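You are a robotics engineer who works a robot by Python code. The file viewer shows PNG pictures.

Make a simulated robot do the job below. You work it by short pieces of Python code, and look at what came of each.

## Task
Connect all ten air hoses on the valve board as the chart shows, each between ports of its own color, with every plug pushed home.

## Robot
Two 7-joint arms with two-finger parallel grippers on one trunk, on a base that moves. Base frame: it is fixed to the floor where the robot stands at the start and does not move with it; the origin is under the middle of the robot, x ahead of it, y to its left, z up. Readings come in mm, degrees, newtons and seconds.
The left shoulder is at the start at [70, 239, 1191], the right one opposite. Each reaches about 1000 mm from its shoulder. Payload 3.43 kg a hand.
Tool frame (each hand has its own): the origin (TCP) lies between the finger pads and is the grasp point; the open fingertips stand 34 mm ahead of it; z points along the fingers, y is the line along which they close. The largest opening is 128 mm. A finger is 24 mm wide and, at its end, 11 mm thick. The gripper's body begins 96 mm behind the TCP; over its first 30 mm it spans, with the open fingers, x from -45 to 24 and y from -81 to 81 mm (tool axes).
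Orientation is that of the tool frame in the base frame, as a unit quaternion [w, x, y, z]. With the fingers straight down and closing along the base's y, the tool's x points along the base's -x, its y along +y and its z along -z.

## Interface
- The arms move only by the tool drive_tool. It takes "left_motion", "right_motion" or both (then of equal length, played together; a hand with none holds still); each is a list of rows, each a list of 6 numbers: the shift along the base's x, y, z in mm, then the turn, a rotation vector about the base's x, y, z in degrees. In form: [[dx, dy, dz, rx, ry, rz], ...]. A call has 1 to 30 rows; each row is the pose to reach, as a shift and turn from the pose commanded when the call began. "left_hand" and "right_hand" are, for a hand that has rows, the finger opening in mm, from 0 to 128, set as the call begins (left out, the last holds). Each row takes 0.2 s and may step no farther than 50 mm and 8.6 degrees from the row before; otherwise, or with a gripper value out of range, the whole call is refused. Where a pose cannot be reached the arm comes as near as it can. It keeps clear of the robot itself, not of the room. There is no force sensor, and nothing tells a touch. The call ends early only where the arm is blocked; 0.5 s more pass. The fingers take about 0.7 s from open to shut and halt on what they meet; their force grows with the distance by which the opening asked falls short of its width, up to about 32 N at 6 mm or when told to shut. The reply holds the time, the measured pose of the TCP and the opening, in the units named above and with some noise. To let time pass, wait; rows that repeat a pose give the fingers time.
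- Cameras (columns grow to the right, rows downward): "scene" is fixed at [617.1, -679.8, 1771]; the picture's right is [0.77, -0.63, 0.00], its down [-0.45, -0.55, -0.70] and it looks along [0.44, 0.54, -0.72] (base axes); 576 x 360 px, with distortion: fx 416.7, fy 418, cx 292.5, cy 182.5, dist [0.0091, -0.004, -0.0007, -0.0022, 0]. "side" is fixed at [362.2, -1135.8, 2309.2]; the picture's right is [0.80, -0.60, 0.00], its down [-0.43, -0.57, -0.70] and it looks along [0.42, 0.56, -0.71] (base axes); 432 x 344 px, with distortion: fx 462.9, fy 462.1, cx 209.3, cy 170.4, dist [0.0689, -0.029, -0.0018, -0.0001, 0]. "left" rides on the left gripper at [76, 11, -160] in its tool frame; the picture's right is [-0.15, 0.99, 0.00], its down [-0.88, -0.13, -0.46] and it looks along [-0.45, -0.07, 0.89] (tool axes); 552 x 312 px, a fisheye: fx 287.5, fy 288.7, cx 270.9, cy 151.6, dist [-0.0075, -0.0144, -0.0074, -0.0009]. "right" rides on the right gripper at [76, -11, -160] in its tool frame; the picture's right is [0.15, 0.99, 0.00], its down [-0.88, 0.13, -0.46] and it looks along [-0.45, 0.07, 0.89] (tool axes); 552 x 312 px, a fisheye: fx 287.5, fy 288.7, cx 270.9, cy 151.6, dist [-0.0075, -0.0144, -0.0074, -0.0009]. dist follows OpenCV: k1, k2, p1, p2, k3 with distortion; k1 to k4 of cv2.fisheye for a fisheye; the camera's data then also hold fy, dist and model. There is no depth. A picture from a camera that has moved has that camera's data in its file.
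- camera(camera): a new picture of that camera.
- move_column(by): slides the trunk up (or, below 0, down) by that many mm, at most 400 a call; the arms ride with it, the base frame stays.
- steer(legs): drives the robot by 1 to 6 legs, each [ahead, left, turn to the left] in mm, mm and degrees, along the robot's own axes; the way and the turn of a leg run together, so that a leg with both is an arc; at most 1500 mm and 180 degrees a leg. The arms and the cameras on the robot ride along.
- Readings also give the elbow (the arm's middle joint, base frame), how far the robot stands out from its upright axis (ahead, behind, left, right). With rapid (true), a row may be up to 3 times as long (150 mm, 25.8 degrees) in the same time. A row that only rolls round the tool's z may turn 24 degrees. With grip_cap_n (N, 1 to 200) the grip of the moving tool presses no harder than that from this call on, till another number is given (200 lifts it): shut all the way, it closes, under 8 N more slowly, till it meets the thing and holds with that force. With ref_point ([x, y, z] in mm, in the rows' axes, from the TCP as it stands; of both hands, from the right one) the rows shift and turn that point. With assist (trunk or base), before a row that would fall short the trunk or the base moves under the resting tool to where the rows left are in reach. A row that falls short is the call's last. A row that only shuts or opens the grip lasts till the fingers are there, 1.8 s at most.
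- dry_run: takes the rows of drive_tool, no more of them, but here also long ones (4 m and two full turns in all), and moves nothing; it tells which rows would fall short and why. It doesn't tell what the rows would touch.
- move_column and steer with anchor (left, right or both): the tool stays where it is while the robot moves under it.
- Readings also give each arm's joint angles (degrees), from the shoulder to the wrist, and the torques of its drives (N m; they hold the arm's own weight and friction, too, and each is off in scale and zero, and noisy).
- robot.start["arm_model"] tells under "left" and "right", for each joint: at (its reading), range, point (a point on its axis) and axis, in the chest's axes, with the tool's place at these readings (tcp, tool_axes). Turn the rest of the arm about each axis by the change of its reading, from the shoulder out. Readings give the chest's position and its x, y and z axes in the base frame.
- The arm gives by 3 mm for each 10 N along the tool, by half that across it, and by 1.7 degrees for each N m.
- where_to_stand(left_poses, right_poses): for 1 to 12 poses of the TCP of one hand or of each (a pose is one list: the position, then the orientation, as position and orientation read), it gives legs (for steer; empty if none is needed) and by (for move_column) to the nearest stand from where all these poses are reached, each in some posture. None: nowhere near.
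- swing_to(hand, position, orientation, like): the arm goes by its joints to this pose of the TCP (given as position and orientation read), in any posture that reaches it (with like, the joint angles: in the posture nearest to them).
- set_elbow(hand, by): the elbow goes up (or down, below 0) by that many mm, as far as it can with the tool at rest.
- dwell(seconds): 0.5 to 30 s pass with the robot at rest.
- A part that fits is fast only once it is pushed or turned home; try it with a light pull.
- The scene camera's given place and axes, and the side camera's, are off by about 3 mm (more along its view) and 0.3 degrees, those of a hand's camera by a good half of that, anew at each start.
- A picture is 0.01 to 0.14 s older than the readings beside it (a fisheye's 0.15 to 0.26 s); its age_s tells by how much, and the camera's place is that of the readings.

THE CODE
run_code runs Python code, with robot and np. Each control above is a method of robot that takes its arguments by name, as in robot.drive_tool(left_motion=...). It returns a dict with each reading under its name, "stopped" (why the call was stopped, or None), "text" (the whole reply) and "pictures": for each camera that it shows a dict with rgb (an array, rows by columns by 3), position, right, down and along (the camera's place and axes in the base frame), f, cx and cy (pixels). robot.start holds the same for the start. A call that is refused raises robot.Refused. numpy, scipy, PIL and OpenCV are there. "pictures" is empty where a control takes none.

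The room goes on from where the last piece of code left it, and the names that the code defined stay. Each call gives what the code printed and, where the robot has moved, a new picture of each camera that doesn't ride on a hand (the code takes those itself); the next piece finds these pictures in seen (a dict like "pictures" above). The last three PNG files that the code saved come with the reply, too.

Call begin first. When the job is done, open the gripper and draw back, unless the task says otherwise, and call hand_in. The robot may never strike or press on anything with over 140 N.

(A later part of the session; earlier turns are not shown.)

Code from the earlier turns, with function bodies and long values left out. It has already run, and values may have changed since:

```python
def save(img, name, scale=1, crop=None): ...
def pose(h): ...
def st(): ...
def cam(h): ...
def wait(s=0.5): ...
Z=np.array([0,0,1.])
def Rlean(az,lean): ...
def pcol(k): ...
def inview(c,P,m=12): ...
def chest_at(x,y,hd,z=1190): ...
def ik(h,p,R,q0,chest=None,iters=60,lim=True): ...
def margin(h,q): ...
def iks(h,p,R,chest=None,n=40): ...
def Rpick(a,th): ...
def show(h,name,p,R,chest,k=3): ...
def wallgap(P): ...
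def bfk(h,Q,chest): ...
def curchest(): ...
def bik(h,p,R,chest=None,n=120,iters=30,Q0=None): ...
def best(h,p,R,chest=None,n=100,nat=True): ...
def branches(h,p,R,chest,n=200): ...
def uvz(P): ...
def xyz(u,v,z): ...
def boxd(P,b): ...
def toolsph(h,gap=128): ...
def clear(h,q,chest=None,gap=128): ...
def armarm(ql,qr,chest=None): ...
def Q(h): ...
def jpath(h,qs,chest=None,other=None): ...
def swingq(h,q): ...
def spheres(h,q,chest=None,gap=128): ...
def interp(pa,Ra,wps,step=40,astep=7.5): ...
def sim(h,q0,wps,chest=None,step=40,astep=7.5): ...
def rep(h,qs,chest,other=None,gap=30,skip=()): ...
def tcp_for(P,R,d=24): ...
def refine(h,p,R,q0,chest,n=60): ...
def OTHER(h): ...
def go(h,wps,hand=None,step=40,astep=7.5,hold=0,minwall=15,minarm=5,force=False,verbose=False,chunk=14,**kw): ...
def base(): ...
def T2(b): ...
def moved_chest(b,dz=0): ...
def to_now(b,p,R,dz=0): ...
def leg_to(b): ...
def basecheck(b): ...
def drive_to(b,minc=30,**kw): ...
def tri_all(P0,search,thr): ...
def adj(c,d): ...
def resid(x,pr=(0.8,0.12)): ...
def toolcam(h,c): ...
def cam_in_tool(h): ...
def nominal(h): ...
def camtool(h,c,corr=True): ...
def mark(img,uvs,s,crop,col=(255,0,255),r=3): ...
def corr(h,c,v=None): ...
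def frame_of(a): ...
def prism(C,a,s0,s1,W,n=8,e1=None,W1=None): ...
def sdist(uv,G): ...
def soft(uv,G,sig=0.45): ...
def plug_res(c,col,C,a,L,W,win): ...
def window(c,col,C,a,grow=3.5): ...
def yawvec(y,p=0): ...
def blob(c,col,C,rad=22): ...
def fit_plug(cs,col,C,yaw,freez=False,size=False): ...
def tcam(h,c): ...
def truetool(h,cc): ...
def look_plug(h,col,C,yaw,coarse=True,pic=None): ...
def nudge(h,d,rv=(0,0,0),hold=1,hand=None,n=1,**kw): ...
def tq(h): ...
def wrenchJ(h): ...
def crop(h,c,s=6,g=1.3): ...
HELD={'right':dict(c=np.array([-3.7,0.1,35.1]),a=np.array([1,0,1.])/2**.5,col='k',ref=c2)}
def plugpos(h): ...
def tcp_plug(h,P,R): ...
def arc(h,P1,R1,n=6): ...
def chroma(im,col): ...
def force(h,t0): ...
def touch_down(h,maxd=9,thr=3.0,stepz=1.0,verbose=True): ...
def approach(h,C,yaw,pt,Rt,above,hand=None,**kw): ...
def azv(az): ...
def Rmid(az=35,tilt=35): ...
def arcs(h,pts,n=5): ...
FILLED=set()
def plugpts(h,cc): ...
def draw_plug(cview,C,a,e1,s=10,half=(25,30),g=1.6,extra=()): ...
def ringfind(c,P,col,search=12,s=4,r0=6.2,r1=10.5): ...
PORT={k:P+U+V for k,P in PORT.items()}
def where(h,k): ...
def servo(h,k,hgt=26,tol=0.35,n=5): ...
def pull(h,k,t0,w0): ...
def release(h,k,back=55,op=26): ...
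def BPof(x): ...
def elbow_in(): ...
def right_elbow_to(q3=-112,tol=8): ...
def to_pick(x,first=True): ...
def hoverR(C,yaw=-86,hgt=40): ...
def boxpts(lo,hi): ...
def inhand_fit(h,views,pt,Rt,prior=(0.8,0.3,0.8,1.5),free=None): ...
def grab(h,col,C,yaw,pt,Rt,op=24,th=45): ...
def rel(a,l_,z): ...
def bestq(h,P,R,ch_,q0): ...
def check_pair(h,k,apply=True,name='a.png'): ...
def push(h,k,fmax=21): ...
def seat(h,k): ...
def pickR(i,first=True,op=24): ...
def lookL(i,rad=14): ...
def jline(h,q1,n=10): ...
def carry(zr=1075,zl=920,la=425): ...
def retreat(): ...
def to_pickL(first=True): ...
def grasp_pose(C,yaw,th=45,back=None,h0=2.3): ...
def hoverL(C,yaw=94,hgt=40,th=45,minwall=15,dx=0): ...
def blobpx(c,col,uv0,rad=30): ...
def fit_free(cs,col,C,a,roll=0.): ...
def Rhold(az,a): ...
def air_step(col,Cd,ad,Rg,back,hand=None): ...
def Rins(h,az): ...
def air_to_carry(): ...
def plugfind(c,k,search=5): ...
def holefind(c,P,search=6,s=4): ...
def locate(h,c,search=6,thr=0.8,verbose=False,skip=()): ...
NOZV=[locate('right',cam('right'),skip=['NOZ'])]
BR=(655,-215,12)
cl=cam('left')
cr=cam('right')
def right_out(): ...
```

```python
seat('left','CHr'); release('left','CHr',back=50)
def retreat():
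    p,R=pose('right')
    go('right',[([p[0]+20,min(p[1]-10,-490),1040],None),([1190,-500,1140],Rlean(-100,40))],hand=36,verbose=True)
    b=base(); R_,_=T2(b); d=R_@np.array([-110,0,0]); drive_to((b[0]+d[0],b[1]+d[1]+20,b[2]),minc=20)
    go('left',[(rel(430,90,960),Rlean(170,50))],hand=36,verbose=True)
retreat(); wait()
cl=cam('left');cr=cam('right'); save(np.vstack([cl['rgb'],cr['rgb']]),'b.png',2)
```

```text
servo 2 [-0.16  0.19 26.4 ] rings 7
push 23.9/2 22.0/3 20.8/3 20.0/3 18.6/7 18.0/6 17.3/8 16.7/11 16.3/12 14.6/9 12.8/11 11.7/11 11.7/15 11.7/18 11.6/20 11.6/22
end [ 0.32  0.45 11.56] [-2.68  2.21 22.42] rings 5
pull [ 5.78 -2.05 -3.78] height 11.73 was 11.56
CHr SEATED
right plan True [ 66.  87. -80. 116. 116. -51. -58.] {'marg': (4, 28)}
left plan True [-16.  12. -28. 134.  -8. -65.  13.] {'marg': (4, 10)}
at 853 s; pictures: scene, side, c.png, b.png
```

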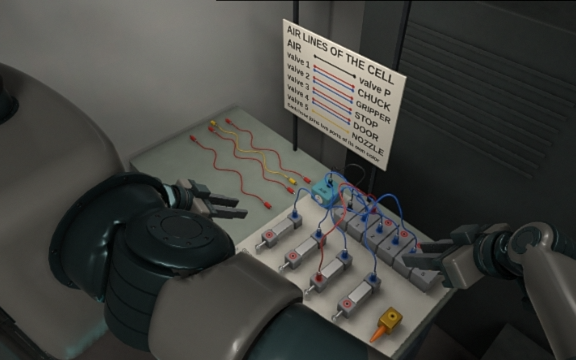

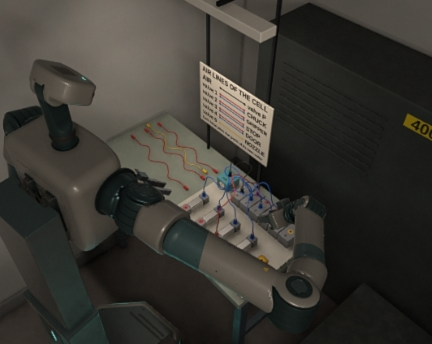

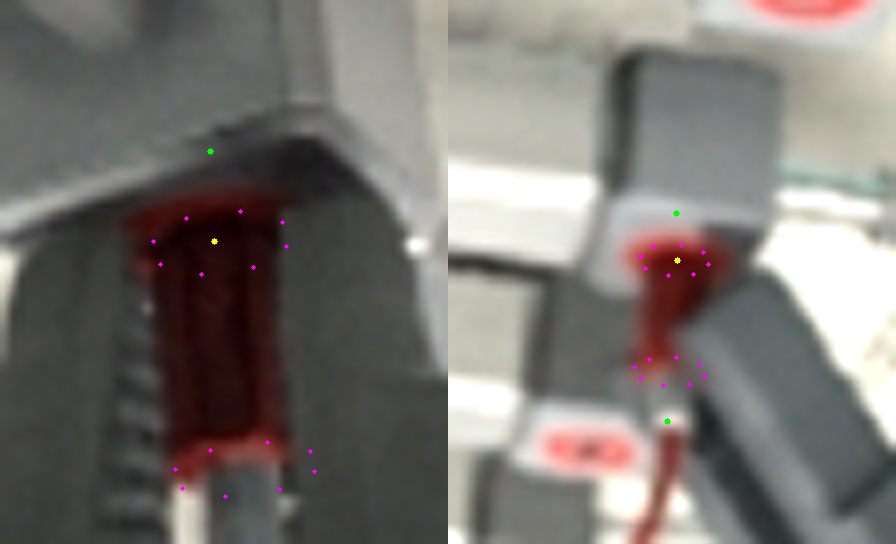

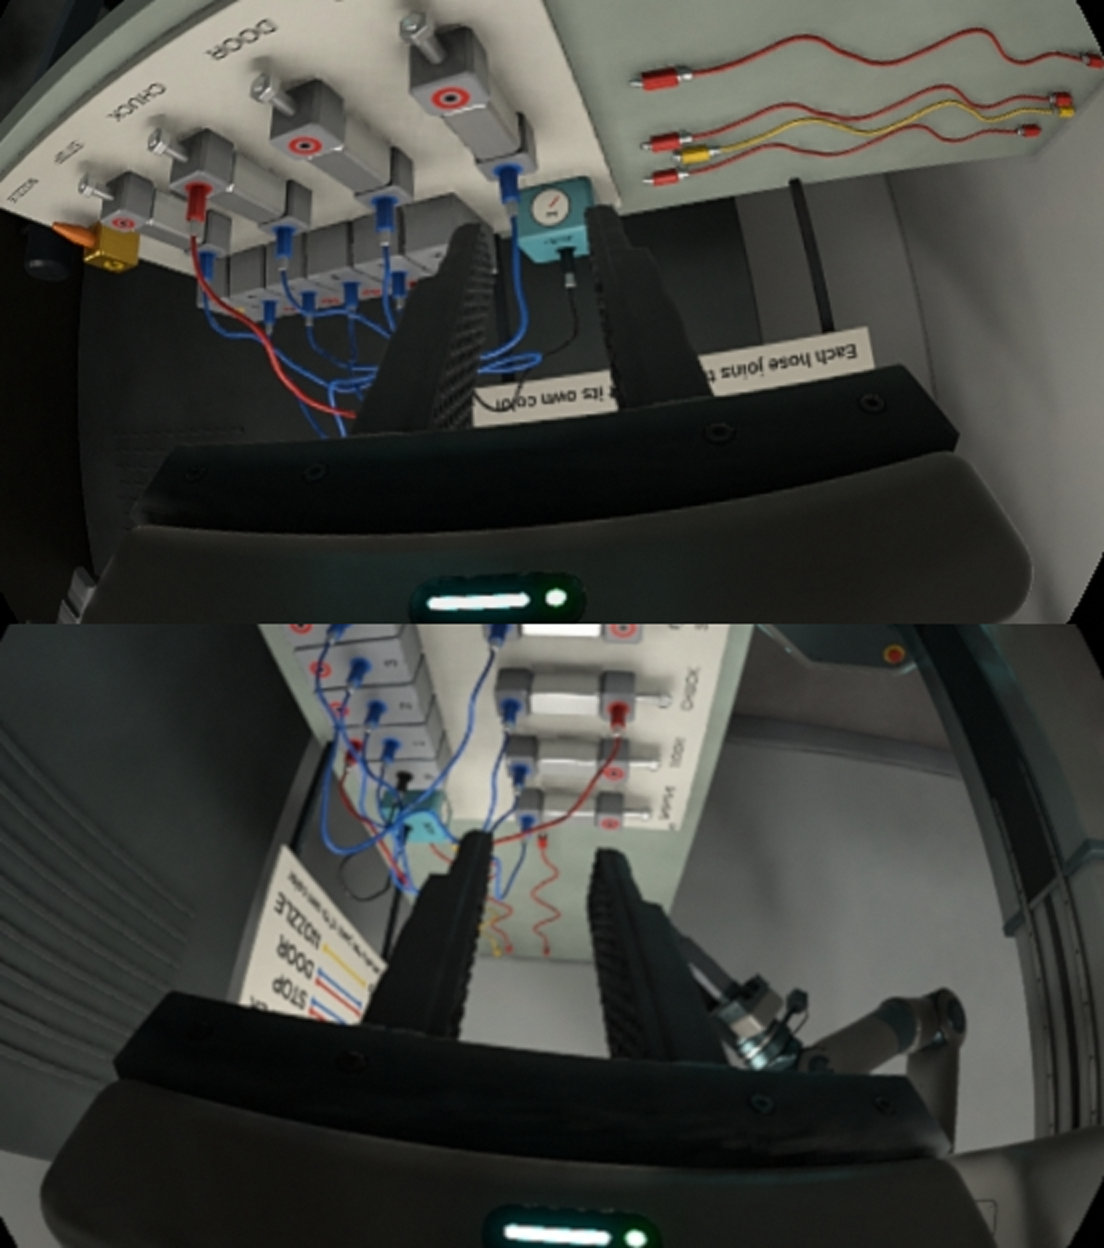

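```python
pickR(4)
C,yaw,e,pt,Rt=lookL(4); assert e<0.4 and abs(yaw-94)<12
im=grab('left','r',C,yaw,pt,Rt); save(im,'c.png')
```

```text
right plan True [ 71.  50. -82. 127.  74. -77.  11.] {'marg': (4, 15)}
left plan True [ 46.  14. -46. 114. -15. -94. -40.] {'marg': (4, 9)}
{'lchart': 61, 'lpost1': 79, 'rchart': 81}
right plan True [ 64.  35. -95. 121.  61. -85.  14.] {'marg': (4, 17)}
right q [  73.7   33.3 -107.6  121.3   63.3  -75.6   19.7] [1195.7, -255.9, 1299.1]
right plan True [  65.    3. -121.   80.   78. -100.   13.] {'marg': (6, 15), 'table': 69, 'board': 50, 'chart': 65, 'post2': 71, 'arm': 72}
R [1107.49   30.31  786.5 ] -88.2 0.25
fit [1107.61   30.81  786.5 ] -88.7 0.24
to go [ 0.55  0.06 -4.54] 0.22
touch [(816.0, 0.6), (815.1, 0.3), (813.6, 1.0), (812.7, 1.2), (812.7, 1.4), (812.6, 5.1)]
in tool [-4.21  0.52 36.97] [ 0.71 -0.    0.7 ] force [ 0.36 -0.09 -1.25] z 812.8
gap 12.0 held [-3.99  0.05 36.45] [0.71 0.   0.7 ] check [ 1.13  0.27  0.   -0.  ] 0.35
right plan True [  64.   31. -112.  109.   53.  -63.   17.] {'marg': (6, 21), 'table': 57, 'board': 45, 'chart': 79, 'post2': 86}
tip to wall 55
left plan True [  16.    4.  -30.   86.  -34. -106.  -85.] {'marg': (6, 2), 'table': 71, 'chart': 83, 'wall': 72}
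L [1094.76  464.28  786.5 ] 91.4 0.17
fit [1095.23  464.47  786.5 ] 91.8 0.16
to go [-0.63 -0.   -4.38] 0.18
touch [(814.5, 0.0), (814.4, -1.3), (812.4, 0.4), (811.9, -0.4), (811.2, 3.7)]
in tool [-5.05  0.01 37.3 ] [0.71 0.01 0.71] force [1.21 2.42 1.92] z 811.2
gap 11.7 held [-4.68  0.05 36.37] [0.71 0.   0.71] check [ 0.26 -0.4   0.    0.01] 0.28
at 898 s; pictures: scene, side, a.png, b.png, c.png
```

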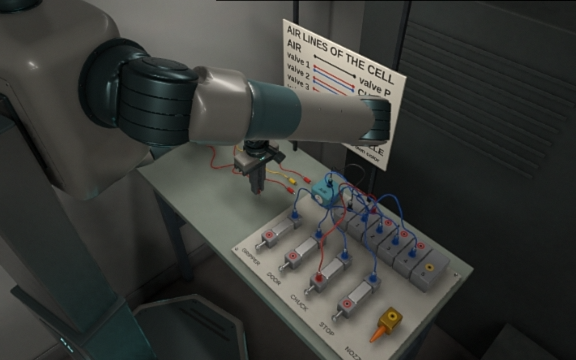

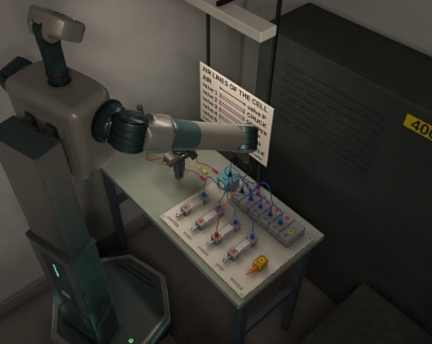

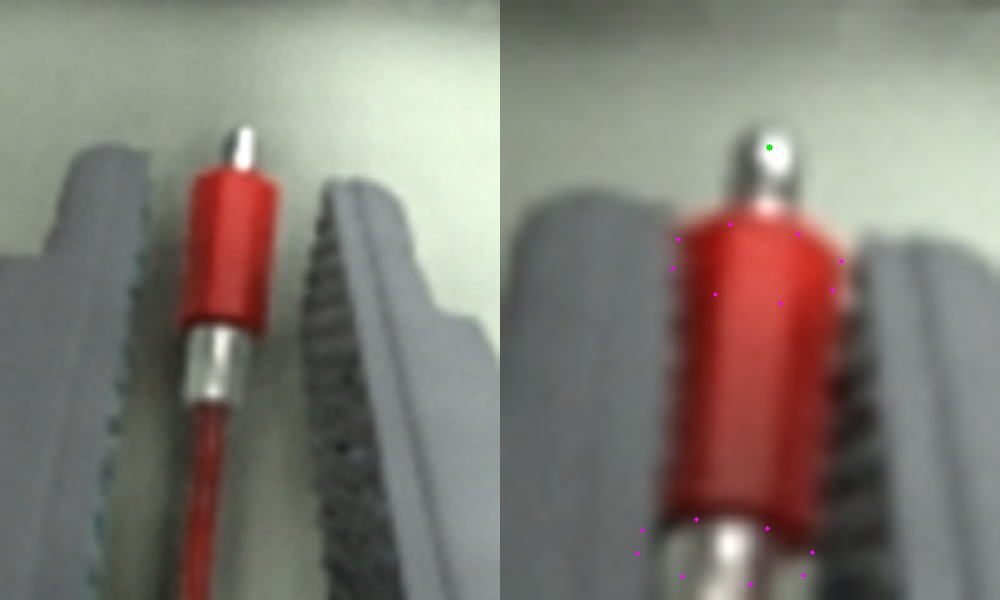

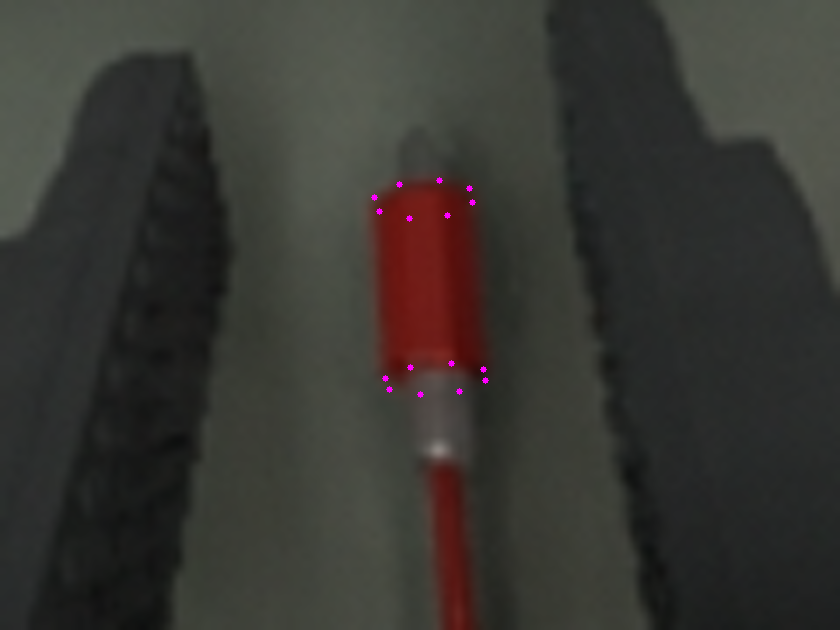

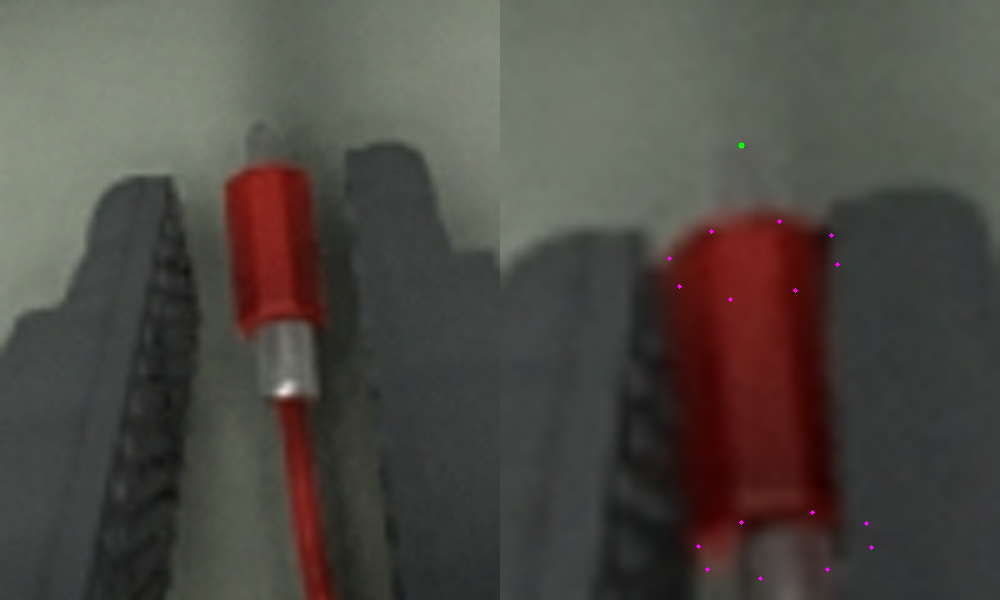

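```python
HELD['right']['c']=HELD['right']['c']+0.85*HELD['right']['a']+np.array([0,-0.15,0]); HELD['left']['c']=HELD['left']['c']+np.array([0.15,0.25,0.15])
carry(zr=1105); print(basecheck(BR)); drive_to(BR); print(plugpos('left'),plugpos('right'))
go('left',arcs('left',[([1050,-60,950],Rlean(168,45))]),verbose=True)
go('right',arcs('right',[([1200,-310,1105],Rlean(-80,45))]),verbose=True)
go('left',arcs('left',[([1072,-135,975],Rlean(165,45))]),verbose=True)
go('right',arcs('right',[(PORT['r2']+np.array([20,-45,235]),Rlean(-60,45)),(PORT['r2']+np.array([25,-45,110]),None)]),verbose=True,step=25); wait()
cl=cam('left');cr=cam('right'); save(np.vstack([cl['rgb'],cr['rgb']]),'b.png',2); st()
```

```text
left plan True [-25. -22.   9. 137.  15. -75. -44.] {'marg': (2, 1)}
right plan True [ 77.  66. -95. 125.  97. -38. -31.] {'marg': (4, 13), 'lamp': 72}
right q [ 68.   65.5 -84.3 125.4  94.8 -42.5 -29.7] [1019.5, -483.1, 1343.6]
[936.17 275.99 919.96] [1088.52   29.45 1103.54] {}
{}
[1043.82   -1.67  918.98] [1166.84 -264.18 1104.24]
left plan True [-27. -16. -10. 139.  -2. -72. -24.] {'marg': (4, 5)}
right plan True [ 69.  65. -82. 111. 116. -55. -61.] {'marg': (4, 26)}
left plan True [-23. -16. -25. 137. -14. -76. -16.] {'marg': (4, 5)}
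right plan True [  63.   37.  -80.   50.  122.  -83. -109.] {'marg': (6, 29)}
left [1043.9 -130.6  998. ] z [0.69, -0.13, -0.71] x [-0.69, 0.13, -0.71] gap 11.7 q [-18.5, -6.8, -31.2, 137.0, -14.7, -77.9, -3.9] elb [579.6, -54.4, 1010.7]
right [1346.  -350.8  977.3] z [-0.4, 0.59, -0.7] x [0.4, -0.58, -0.71] gap 12.0 q [62.8, 36.8, -79.0, 49.6, 121.7, -83.5, -109.8] elb [1136.4, -593.4, 1259.3]
base [653.3, -213.4, 11.8] chest [656.3, -216.5, 1419.1] out [765.0, 299.0, 304.0, 546.0] t 920.3
at 920 s; pictures: scene, side, b.png
```

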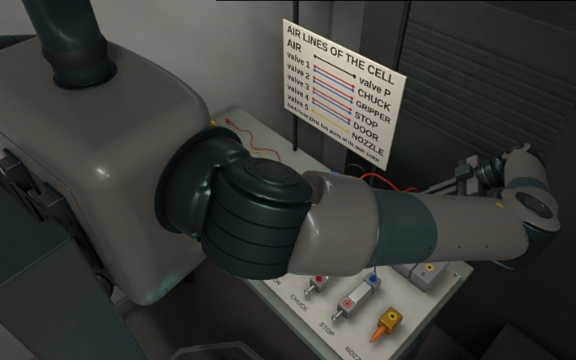

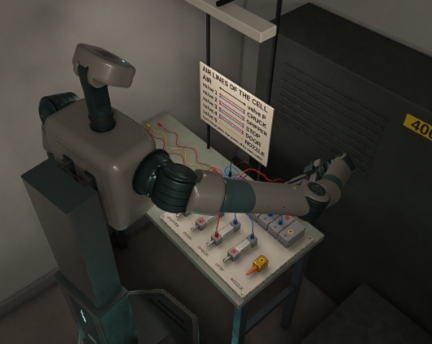

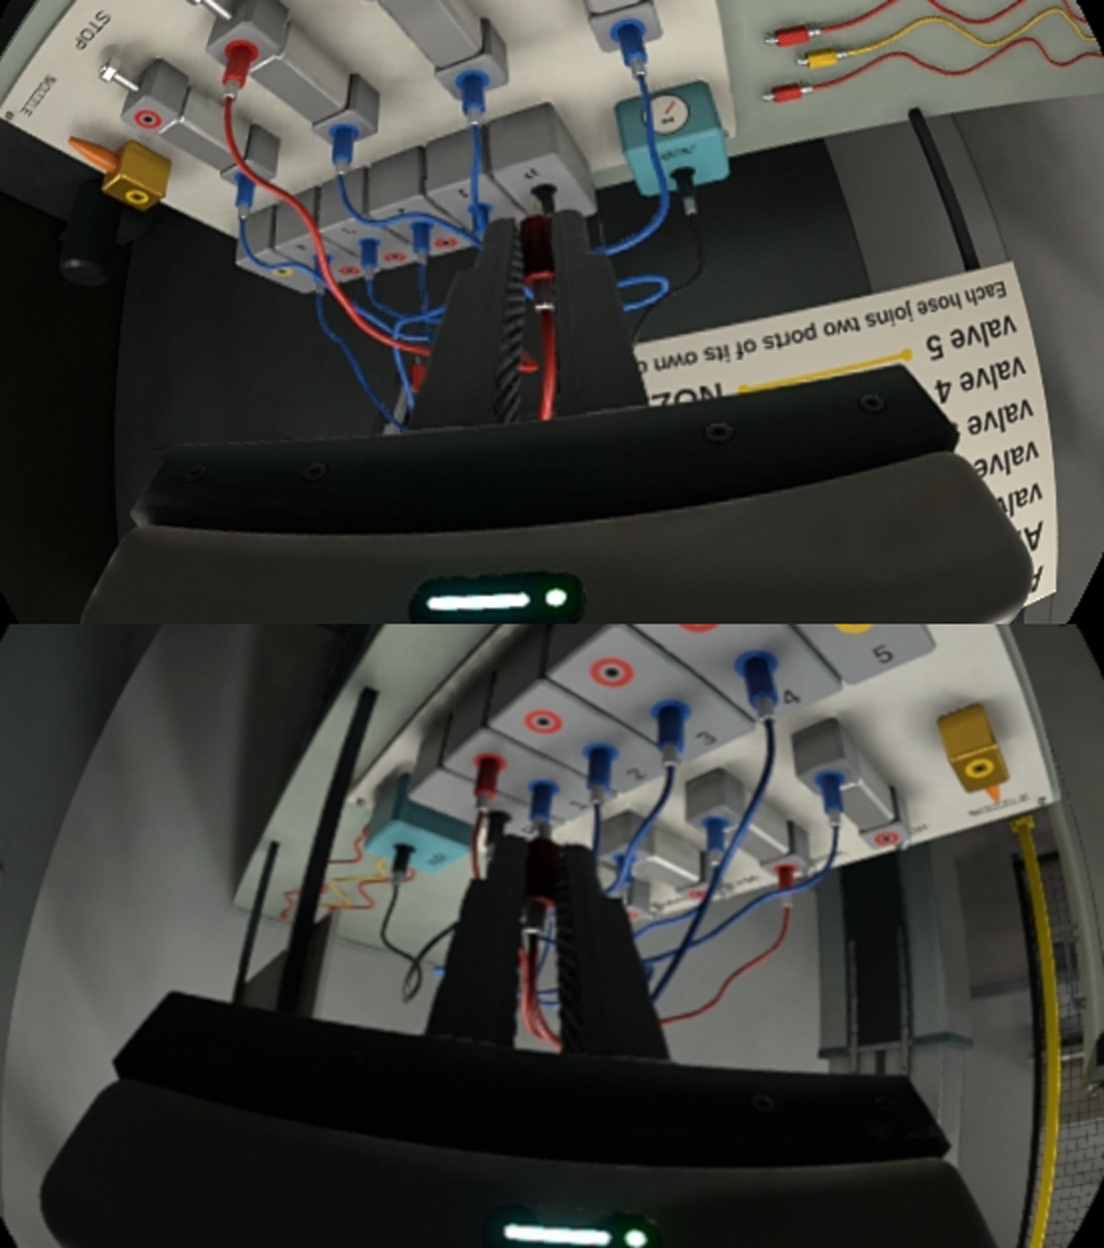

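```python
import inspect
print(st())
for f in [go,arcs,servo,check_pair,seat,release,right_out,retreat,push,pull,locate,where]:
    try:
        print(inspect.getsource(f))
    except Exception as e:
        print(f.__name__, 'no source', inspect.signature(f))
print(HELD)
print(FILLED)
```

```text
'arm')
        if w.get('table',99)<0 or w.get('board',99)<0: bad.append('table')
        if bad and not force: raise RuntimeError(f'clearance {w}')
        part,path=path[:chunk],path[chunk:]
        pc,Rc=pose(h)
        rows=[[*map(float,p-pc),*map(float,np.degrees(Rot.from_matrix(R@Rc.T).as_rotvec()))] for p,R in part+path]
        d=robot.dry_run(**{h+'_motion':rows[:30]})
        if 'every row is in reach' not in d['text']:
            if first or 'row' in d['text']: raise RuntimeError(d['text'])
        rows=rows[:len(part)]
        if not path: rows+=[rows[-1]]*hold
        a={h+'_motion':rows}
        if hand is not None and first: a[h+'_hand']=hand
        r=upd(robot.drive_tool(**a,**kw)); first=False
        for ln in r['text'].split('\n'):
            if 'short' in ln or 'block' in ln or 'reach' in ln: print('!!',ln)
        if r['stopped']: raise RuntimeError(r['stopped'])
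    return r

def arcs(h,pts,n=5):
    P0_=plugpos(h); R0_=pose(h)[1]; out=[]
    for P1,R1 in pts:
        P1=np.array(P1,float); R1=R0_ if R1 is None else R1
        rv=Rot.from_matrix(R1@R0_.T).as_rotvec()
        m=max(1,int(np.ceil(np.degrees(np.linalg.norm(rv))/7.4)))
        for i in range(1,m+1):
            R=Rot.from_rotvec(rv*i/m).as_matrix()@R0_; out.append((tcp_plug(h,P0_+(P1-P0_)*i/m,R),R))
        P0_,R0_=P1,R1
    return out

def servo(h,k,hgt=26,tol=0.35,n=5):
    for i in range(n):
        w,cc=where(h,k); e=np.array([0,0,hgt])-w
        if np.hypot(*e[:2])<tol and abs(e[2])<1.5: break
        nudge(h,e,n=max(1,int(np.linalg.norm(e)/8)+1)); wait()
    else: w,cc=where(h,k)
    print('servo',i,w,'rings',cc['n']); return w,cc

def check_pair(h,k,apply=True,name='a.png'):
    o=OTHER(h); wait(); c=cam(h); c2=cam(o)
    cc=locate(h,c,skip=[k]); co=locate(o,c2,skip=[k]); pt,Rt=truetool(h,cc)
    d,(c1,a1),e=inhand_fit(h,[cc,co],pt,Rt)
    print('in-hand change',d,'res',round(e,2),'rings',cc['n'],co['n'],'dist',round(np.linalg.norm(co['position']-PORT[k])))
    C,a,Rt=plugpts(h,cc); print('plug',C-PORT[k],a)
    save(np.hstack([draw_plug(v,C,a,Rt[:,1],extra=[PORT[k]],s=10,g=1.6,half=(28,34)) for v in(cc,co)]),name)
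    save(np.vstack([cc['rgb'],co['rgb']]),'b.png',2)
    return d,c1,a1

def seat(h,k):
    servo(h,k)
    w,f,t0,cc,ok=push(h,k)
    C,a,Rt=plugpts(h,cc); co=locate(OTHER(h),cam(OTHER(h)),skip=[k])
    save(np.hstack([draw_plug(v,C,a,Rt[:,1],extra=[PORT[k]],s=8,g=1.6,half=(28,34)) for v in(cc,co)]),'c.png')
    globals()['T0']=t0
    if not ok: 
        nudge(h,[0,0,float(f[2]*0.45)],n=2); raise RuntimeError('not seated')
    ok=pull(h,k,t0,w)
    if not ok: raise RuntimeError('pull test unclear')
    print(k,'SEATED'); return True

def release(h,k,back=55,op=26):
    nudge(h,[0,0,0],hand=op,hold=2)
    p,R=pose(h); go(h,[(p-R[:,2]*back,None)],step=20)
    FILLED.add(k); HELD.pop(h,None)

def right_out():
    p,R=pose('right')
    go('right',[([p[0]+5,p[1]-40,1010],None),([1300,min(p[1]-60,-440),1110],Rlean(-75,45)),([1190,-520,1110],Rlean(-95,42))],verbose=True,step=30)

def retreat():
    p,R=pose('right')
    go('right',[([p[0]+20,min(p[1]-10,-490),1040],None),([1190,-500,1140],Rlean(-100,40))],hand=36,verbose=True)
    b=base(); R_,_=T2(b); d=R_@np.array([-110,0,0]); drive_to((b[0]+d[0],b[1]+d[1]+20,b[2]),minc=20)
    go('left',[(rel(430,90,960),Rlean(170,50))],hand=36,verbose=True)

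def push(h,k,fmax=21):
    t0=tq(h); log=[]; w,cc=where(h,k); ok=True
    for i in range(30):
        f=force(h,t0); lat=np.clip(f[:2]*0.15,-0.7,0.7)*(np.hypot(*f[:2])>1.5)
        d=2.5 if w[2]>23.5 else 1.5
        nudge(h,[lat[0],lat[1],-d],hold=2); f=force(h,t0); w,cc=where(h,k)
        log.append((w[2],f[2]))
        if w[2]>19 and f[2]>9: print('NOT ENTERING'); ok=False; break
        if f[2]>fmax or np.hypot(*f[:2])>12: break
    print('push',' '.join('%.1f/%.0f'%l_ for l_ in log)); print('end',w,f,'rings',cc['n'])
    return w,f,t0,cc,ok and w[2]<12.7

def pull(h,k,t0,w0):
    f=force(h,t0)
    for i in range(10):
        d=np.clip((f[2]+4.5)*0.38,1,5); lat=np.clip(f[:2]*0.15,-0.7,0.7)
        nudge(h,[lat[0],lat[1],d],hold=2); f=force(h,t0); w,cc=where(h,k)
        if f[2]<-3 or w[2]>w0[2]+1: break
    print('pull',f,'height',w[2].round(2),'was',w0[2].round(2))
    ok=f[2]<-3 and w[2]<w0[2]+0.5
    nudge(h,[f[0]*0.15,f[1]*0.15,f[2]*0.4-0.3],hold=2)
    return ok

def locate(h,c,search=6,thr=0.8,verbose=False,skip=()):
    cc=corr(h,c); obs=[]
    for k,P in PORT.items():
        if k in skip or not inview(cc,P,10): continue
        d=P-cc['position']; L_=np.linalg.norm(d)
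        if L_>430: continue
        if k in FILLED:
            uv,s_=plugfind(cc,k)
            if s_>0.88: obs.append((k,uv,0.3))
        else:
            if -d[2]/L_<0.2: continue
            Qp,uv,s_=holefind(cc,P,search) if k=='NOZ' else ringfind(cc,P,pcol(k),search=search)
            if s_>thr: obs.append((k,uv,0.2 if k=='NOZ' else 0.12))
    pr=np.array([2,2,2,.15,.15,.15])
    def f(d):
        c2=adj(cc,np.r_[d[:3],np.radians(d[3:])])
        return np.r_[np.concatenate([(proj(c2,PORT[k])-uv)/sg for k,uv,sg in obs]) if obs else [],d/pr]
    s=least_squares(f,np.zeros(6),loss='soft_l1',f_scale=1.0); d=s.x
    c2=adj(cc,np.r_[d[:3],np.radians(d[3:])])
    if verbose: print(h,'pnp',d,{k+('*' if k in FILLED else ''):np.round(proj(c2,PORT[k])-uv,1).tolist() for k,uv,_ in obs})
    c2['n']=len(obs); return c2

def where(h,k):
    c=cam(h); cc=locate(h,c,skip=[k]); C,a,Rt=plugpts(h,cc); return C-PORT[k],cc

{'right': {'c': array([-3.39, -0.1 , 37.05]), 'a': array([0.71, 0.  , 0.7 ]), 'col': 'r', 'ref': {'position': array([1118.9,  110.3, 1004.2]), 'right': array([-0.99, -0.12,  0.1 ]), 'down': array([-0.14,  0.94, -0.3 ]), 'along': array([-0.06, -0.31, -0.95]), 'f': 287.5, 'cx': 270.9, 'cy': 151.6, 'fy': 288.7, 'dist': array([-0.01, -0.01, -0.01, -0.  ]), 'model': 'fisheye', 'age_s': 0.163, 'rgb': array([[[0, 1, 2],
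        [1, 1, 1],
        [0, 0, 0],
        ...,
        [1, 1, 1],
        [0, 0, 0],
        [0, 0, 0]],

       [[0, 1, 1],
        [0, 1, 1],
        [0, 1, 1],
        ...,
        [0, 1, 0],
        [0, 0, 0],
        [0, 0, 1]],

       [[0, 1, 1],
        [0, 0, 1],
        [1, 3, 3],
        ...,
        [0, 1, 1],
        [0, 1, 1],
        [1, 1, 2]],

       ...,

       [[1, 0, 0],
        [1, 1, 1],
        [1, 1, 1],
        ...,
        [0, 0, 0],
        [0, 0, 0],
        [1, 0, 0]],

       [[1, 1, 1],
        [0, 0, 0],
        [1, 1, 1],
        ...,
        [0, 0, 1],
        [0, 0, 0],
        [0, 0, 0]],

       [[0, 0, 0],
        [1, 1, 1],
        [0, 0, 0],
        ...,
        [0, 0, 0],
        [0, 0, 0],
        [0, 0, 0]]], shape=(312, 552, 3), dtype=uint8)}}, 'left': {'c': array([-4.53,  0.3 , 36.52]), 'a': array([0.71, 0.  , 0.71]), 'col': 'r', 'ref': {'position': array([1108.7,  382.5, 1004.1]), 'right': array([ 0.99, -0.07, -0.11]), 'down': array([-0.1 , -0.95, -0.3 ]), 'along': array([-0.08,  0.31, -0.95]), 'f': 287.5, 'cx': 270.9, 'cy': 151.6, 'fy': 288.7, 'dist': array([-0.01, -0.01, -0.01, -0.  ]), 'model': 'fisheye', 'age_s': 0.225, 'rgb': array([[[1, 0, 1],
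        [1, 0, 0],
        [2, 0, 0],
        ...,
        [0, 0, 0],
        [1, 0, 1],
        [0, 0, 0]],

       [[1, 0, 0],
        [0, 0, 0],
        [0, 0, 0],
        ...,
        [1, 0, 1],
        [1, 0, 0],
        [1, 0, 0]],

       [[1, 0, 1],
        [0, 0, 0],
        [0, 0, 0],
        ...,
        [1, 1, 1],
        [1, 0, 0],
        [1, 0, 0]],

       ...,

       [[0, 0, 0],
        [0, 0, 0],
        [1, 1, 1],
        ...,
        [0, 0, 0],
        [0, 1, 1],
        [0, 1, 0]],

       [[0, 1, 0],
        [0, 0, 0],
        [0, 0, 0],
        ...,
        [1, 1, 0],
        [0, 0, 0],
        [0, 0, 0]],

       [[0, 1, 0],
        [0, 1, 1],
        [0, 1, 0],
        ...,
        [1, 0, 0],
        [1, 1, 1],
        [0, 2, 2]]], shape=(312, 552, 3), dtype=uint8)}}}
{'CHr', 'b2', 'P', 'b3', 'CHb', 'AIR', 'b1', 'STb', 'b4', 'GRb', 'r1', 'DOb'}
at 920 s; pictures: none, as the robot has not moved
```

```python
go('right',arcs('right',[(PORT['r2']+np.array([8,-15,62]),None),(PORT['r2']+Z*42,None)]),step=20,verbose=True)
wait(); servo('right','r2',32,tol=0.8); check_pair('right','r2')
```

```text
right plan True [  58.   32.  -80.   47.  121.  -78. -111.] {'marg': (6, 33), 'board': 72, 'chart': 89}
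servo 2 [ 0.12 -0.2  32.18] rings 10
in-hand change [-0.28  0.26 -0.53  7.6 ] res 0.62 rings 10 5 dist 517
plug [ 0.1  -0.12 32.19] [ 0.01  0.01 -1.  ]
at 926 s; pictures: scene, side, a.png, b.png
```

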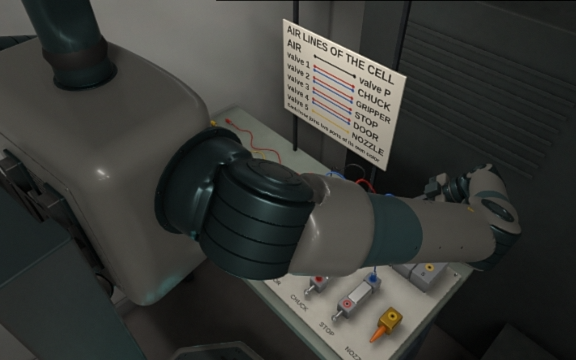

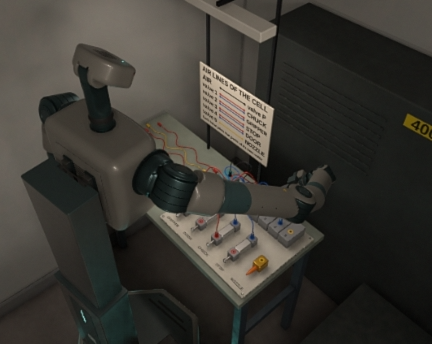

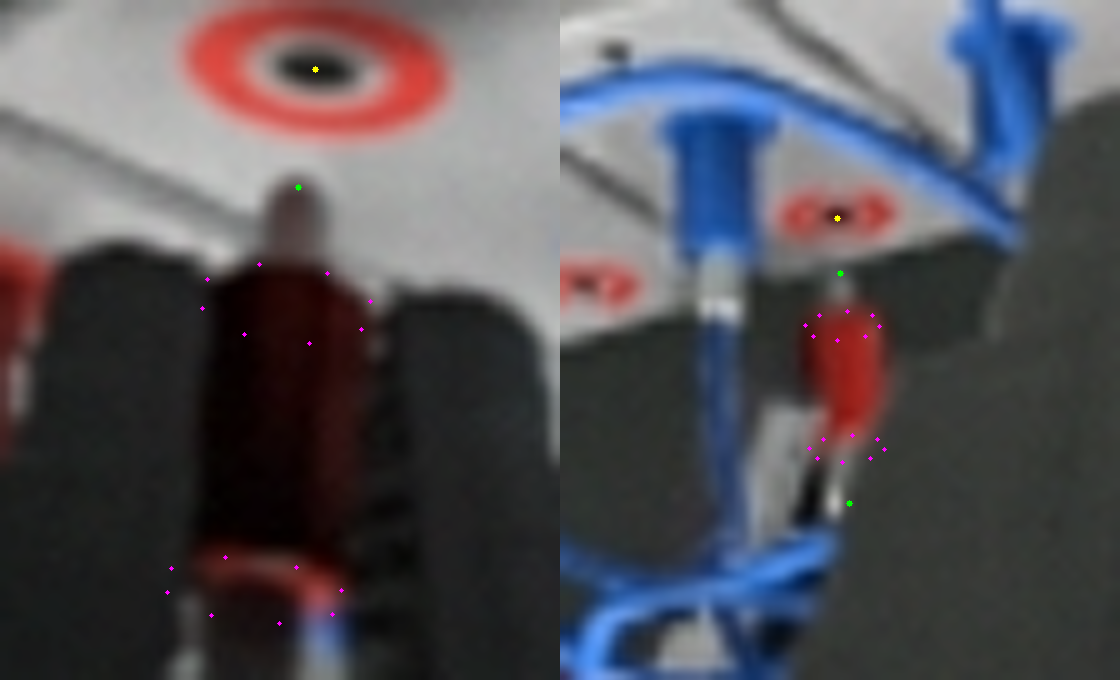

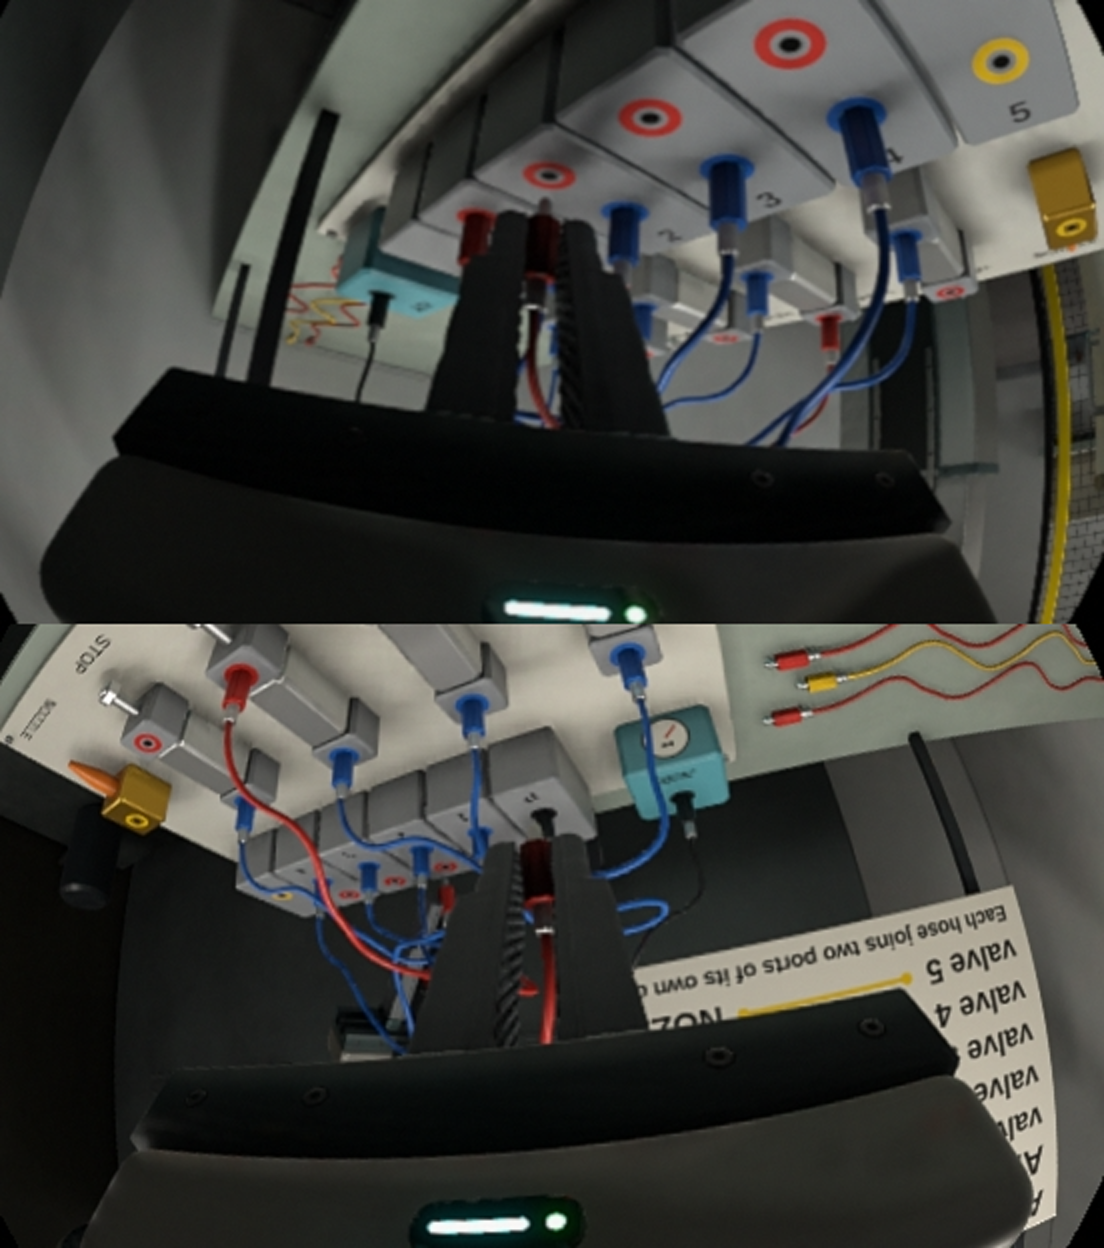

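```python
seat('right','r2')
```

```text
servo 1 [-0.35 -0.   25.88] rings 8
push 23.8/1 21.5/1 20.6/2 19.2/4 18.7/6 17.7/7 17.0/9 16.3/11 15.9/12 13.4/10 11.9/10 11.9/13 11.9/17 11.9/21 11.8/23
end [-0.45  0.26 11.85] [-1.55 -2.01 22.87] rings 8
pull [ 2.18  3.16 -4.43] height 11.88 was 11.85
r2 SEATED
at 941 s; pictures: scene, side, c.png
```

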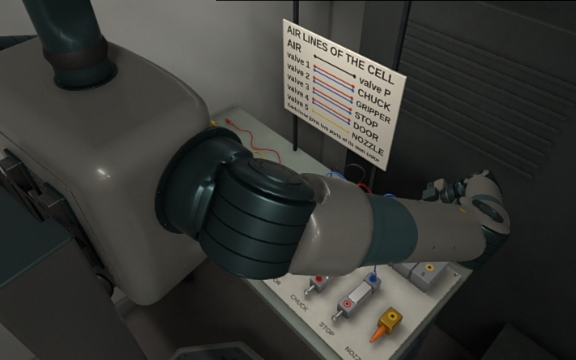

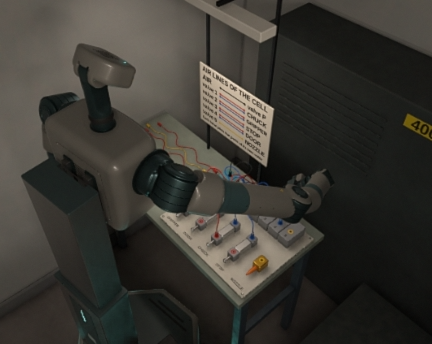

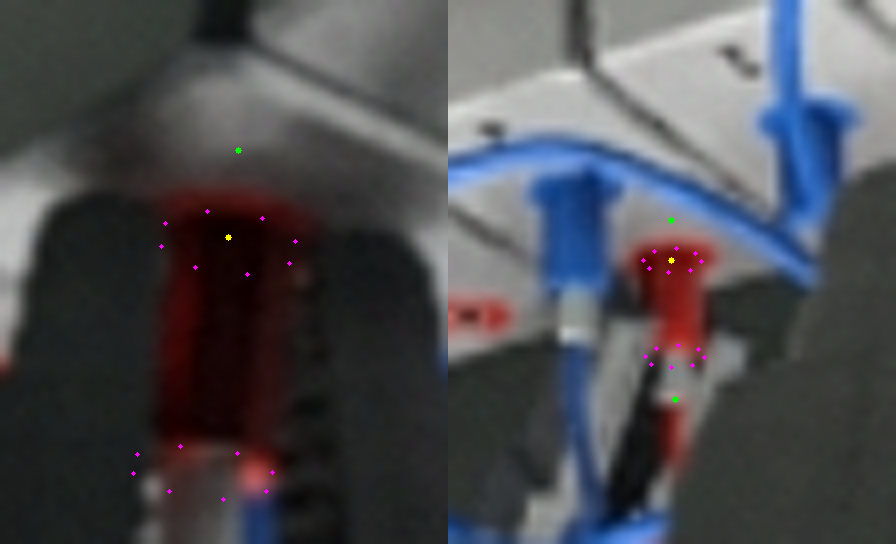

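```python
release('right','r2',back=70,op=22); right_out()
go('right',[([1110,-500,960],Rlean(-90,42))],hand=110,verbose=True)
wait()
c=cam('right'); c2=cam('left')
save(np.vstack([c['rgb'],c2['rgb']]),'b.png',2)
print(plugpos('left'))
```

```text
right plan True [ 58.  87. -77. 110. 124. -53. -73.] {'marg': (6, 28)}
right plan True [ 44.  82. -87. 110. 122. -35. -89.] {'marg': (4, 32)}
[1071.02 -135.61  974.11]
at 949 s; pictures: scene, side, b.png
```

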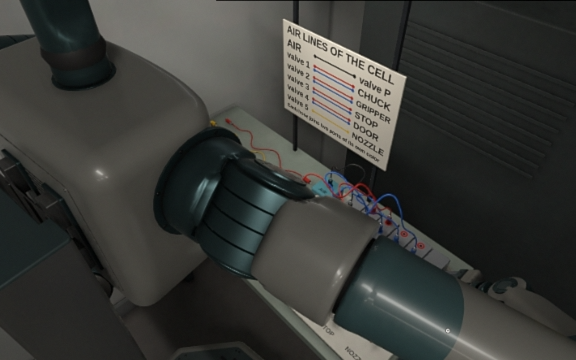

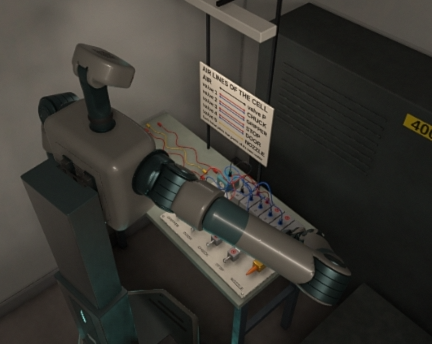

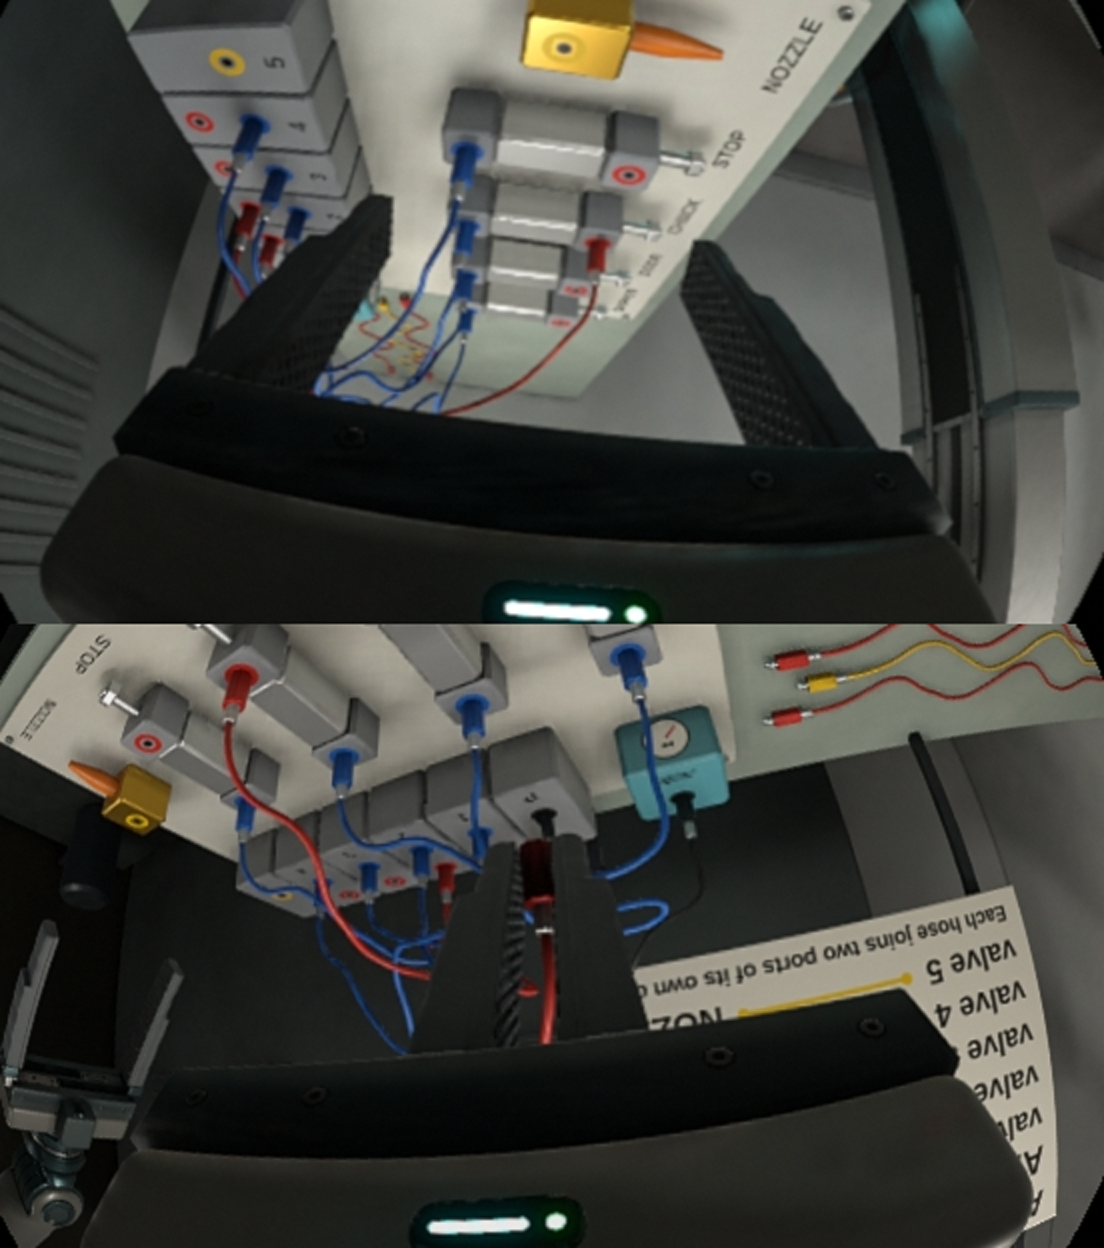

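```python
print(pose('left')[0], Q['left'] if isinstance(Q,dict) else '')
go('left',arcs('left',[(PORT['GRr']+np.array([15,-15,95]),Rlean(162,45))]),step=20,verbose=True); wait()
t0=tq('left')
go('left',arcs('left',[(PORT['GRr']+Z*45,Rlean(160,45))]),step=15,verbose=True); wait()
print(force('left',t0))
servo('left','GRr',32,tol=0.8); check_pair('left','GRr')
```

```text
[1042.5 -130.5  996.8] 
left plan True [-23.   2. -27. 135.  -7. -68.  -3.] {'marg': (4, 7)}
left plan True [-25.   8. -25. 129.  -2. -58.  -3.] {'marg': (4, 11), 'board': 58}
[ 1.98 -1.55 -2.07]
servo 1 [ 0.25  0.01 32.51] rings 3
in-hand change [-0.85 -0.44  0.97  4.22] res 0.45 rings 3 6 dist 616
plug [ 0.25 -0.02 32.58] [-0. -0. -1.]
at 955 s; pictures: scene, side, a.png, b.png
```

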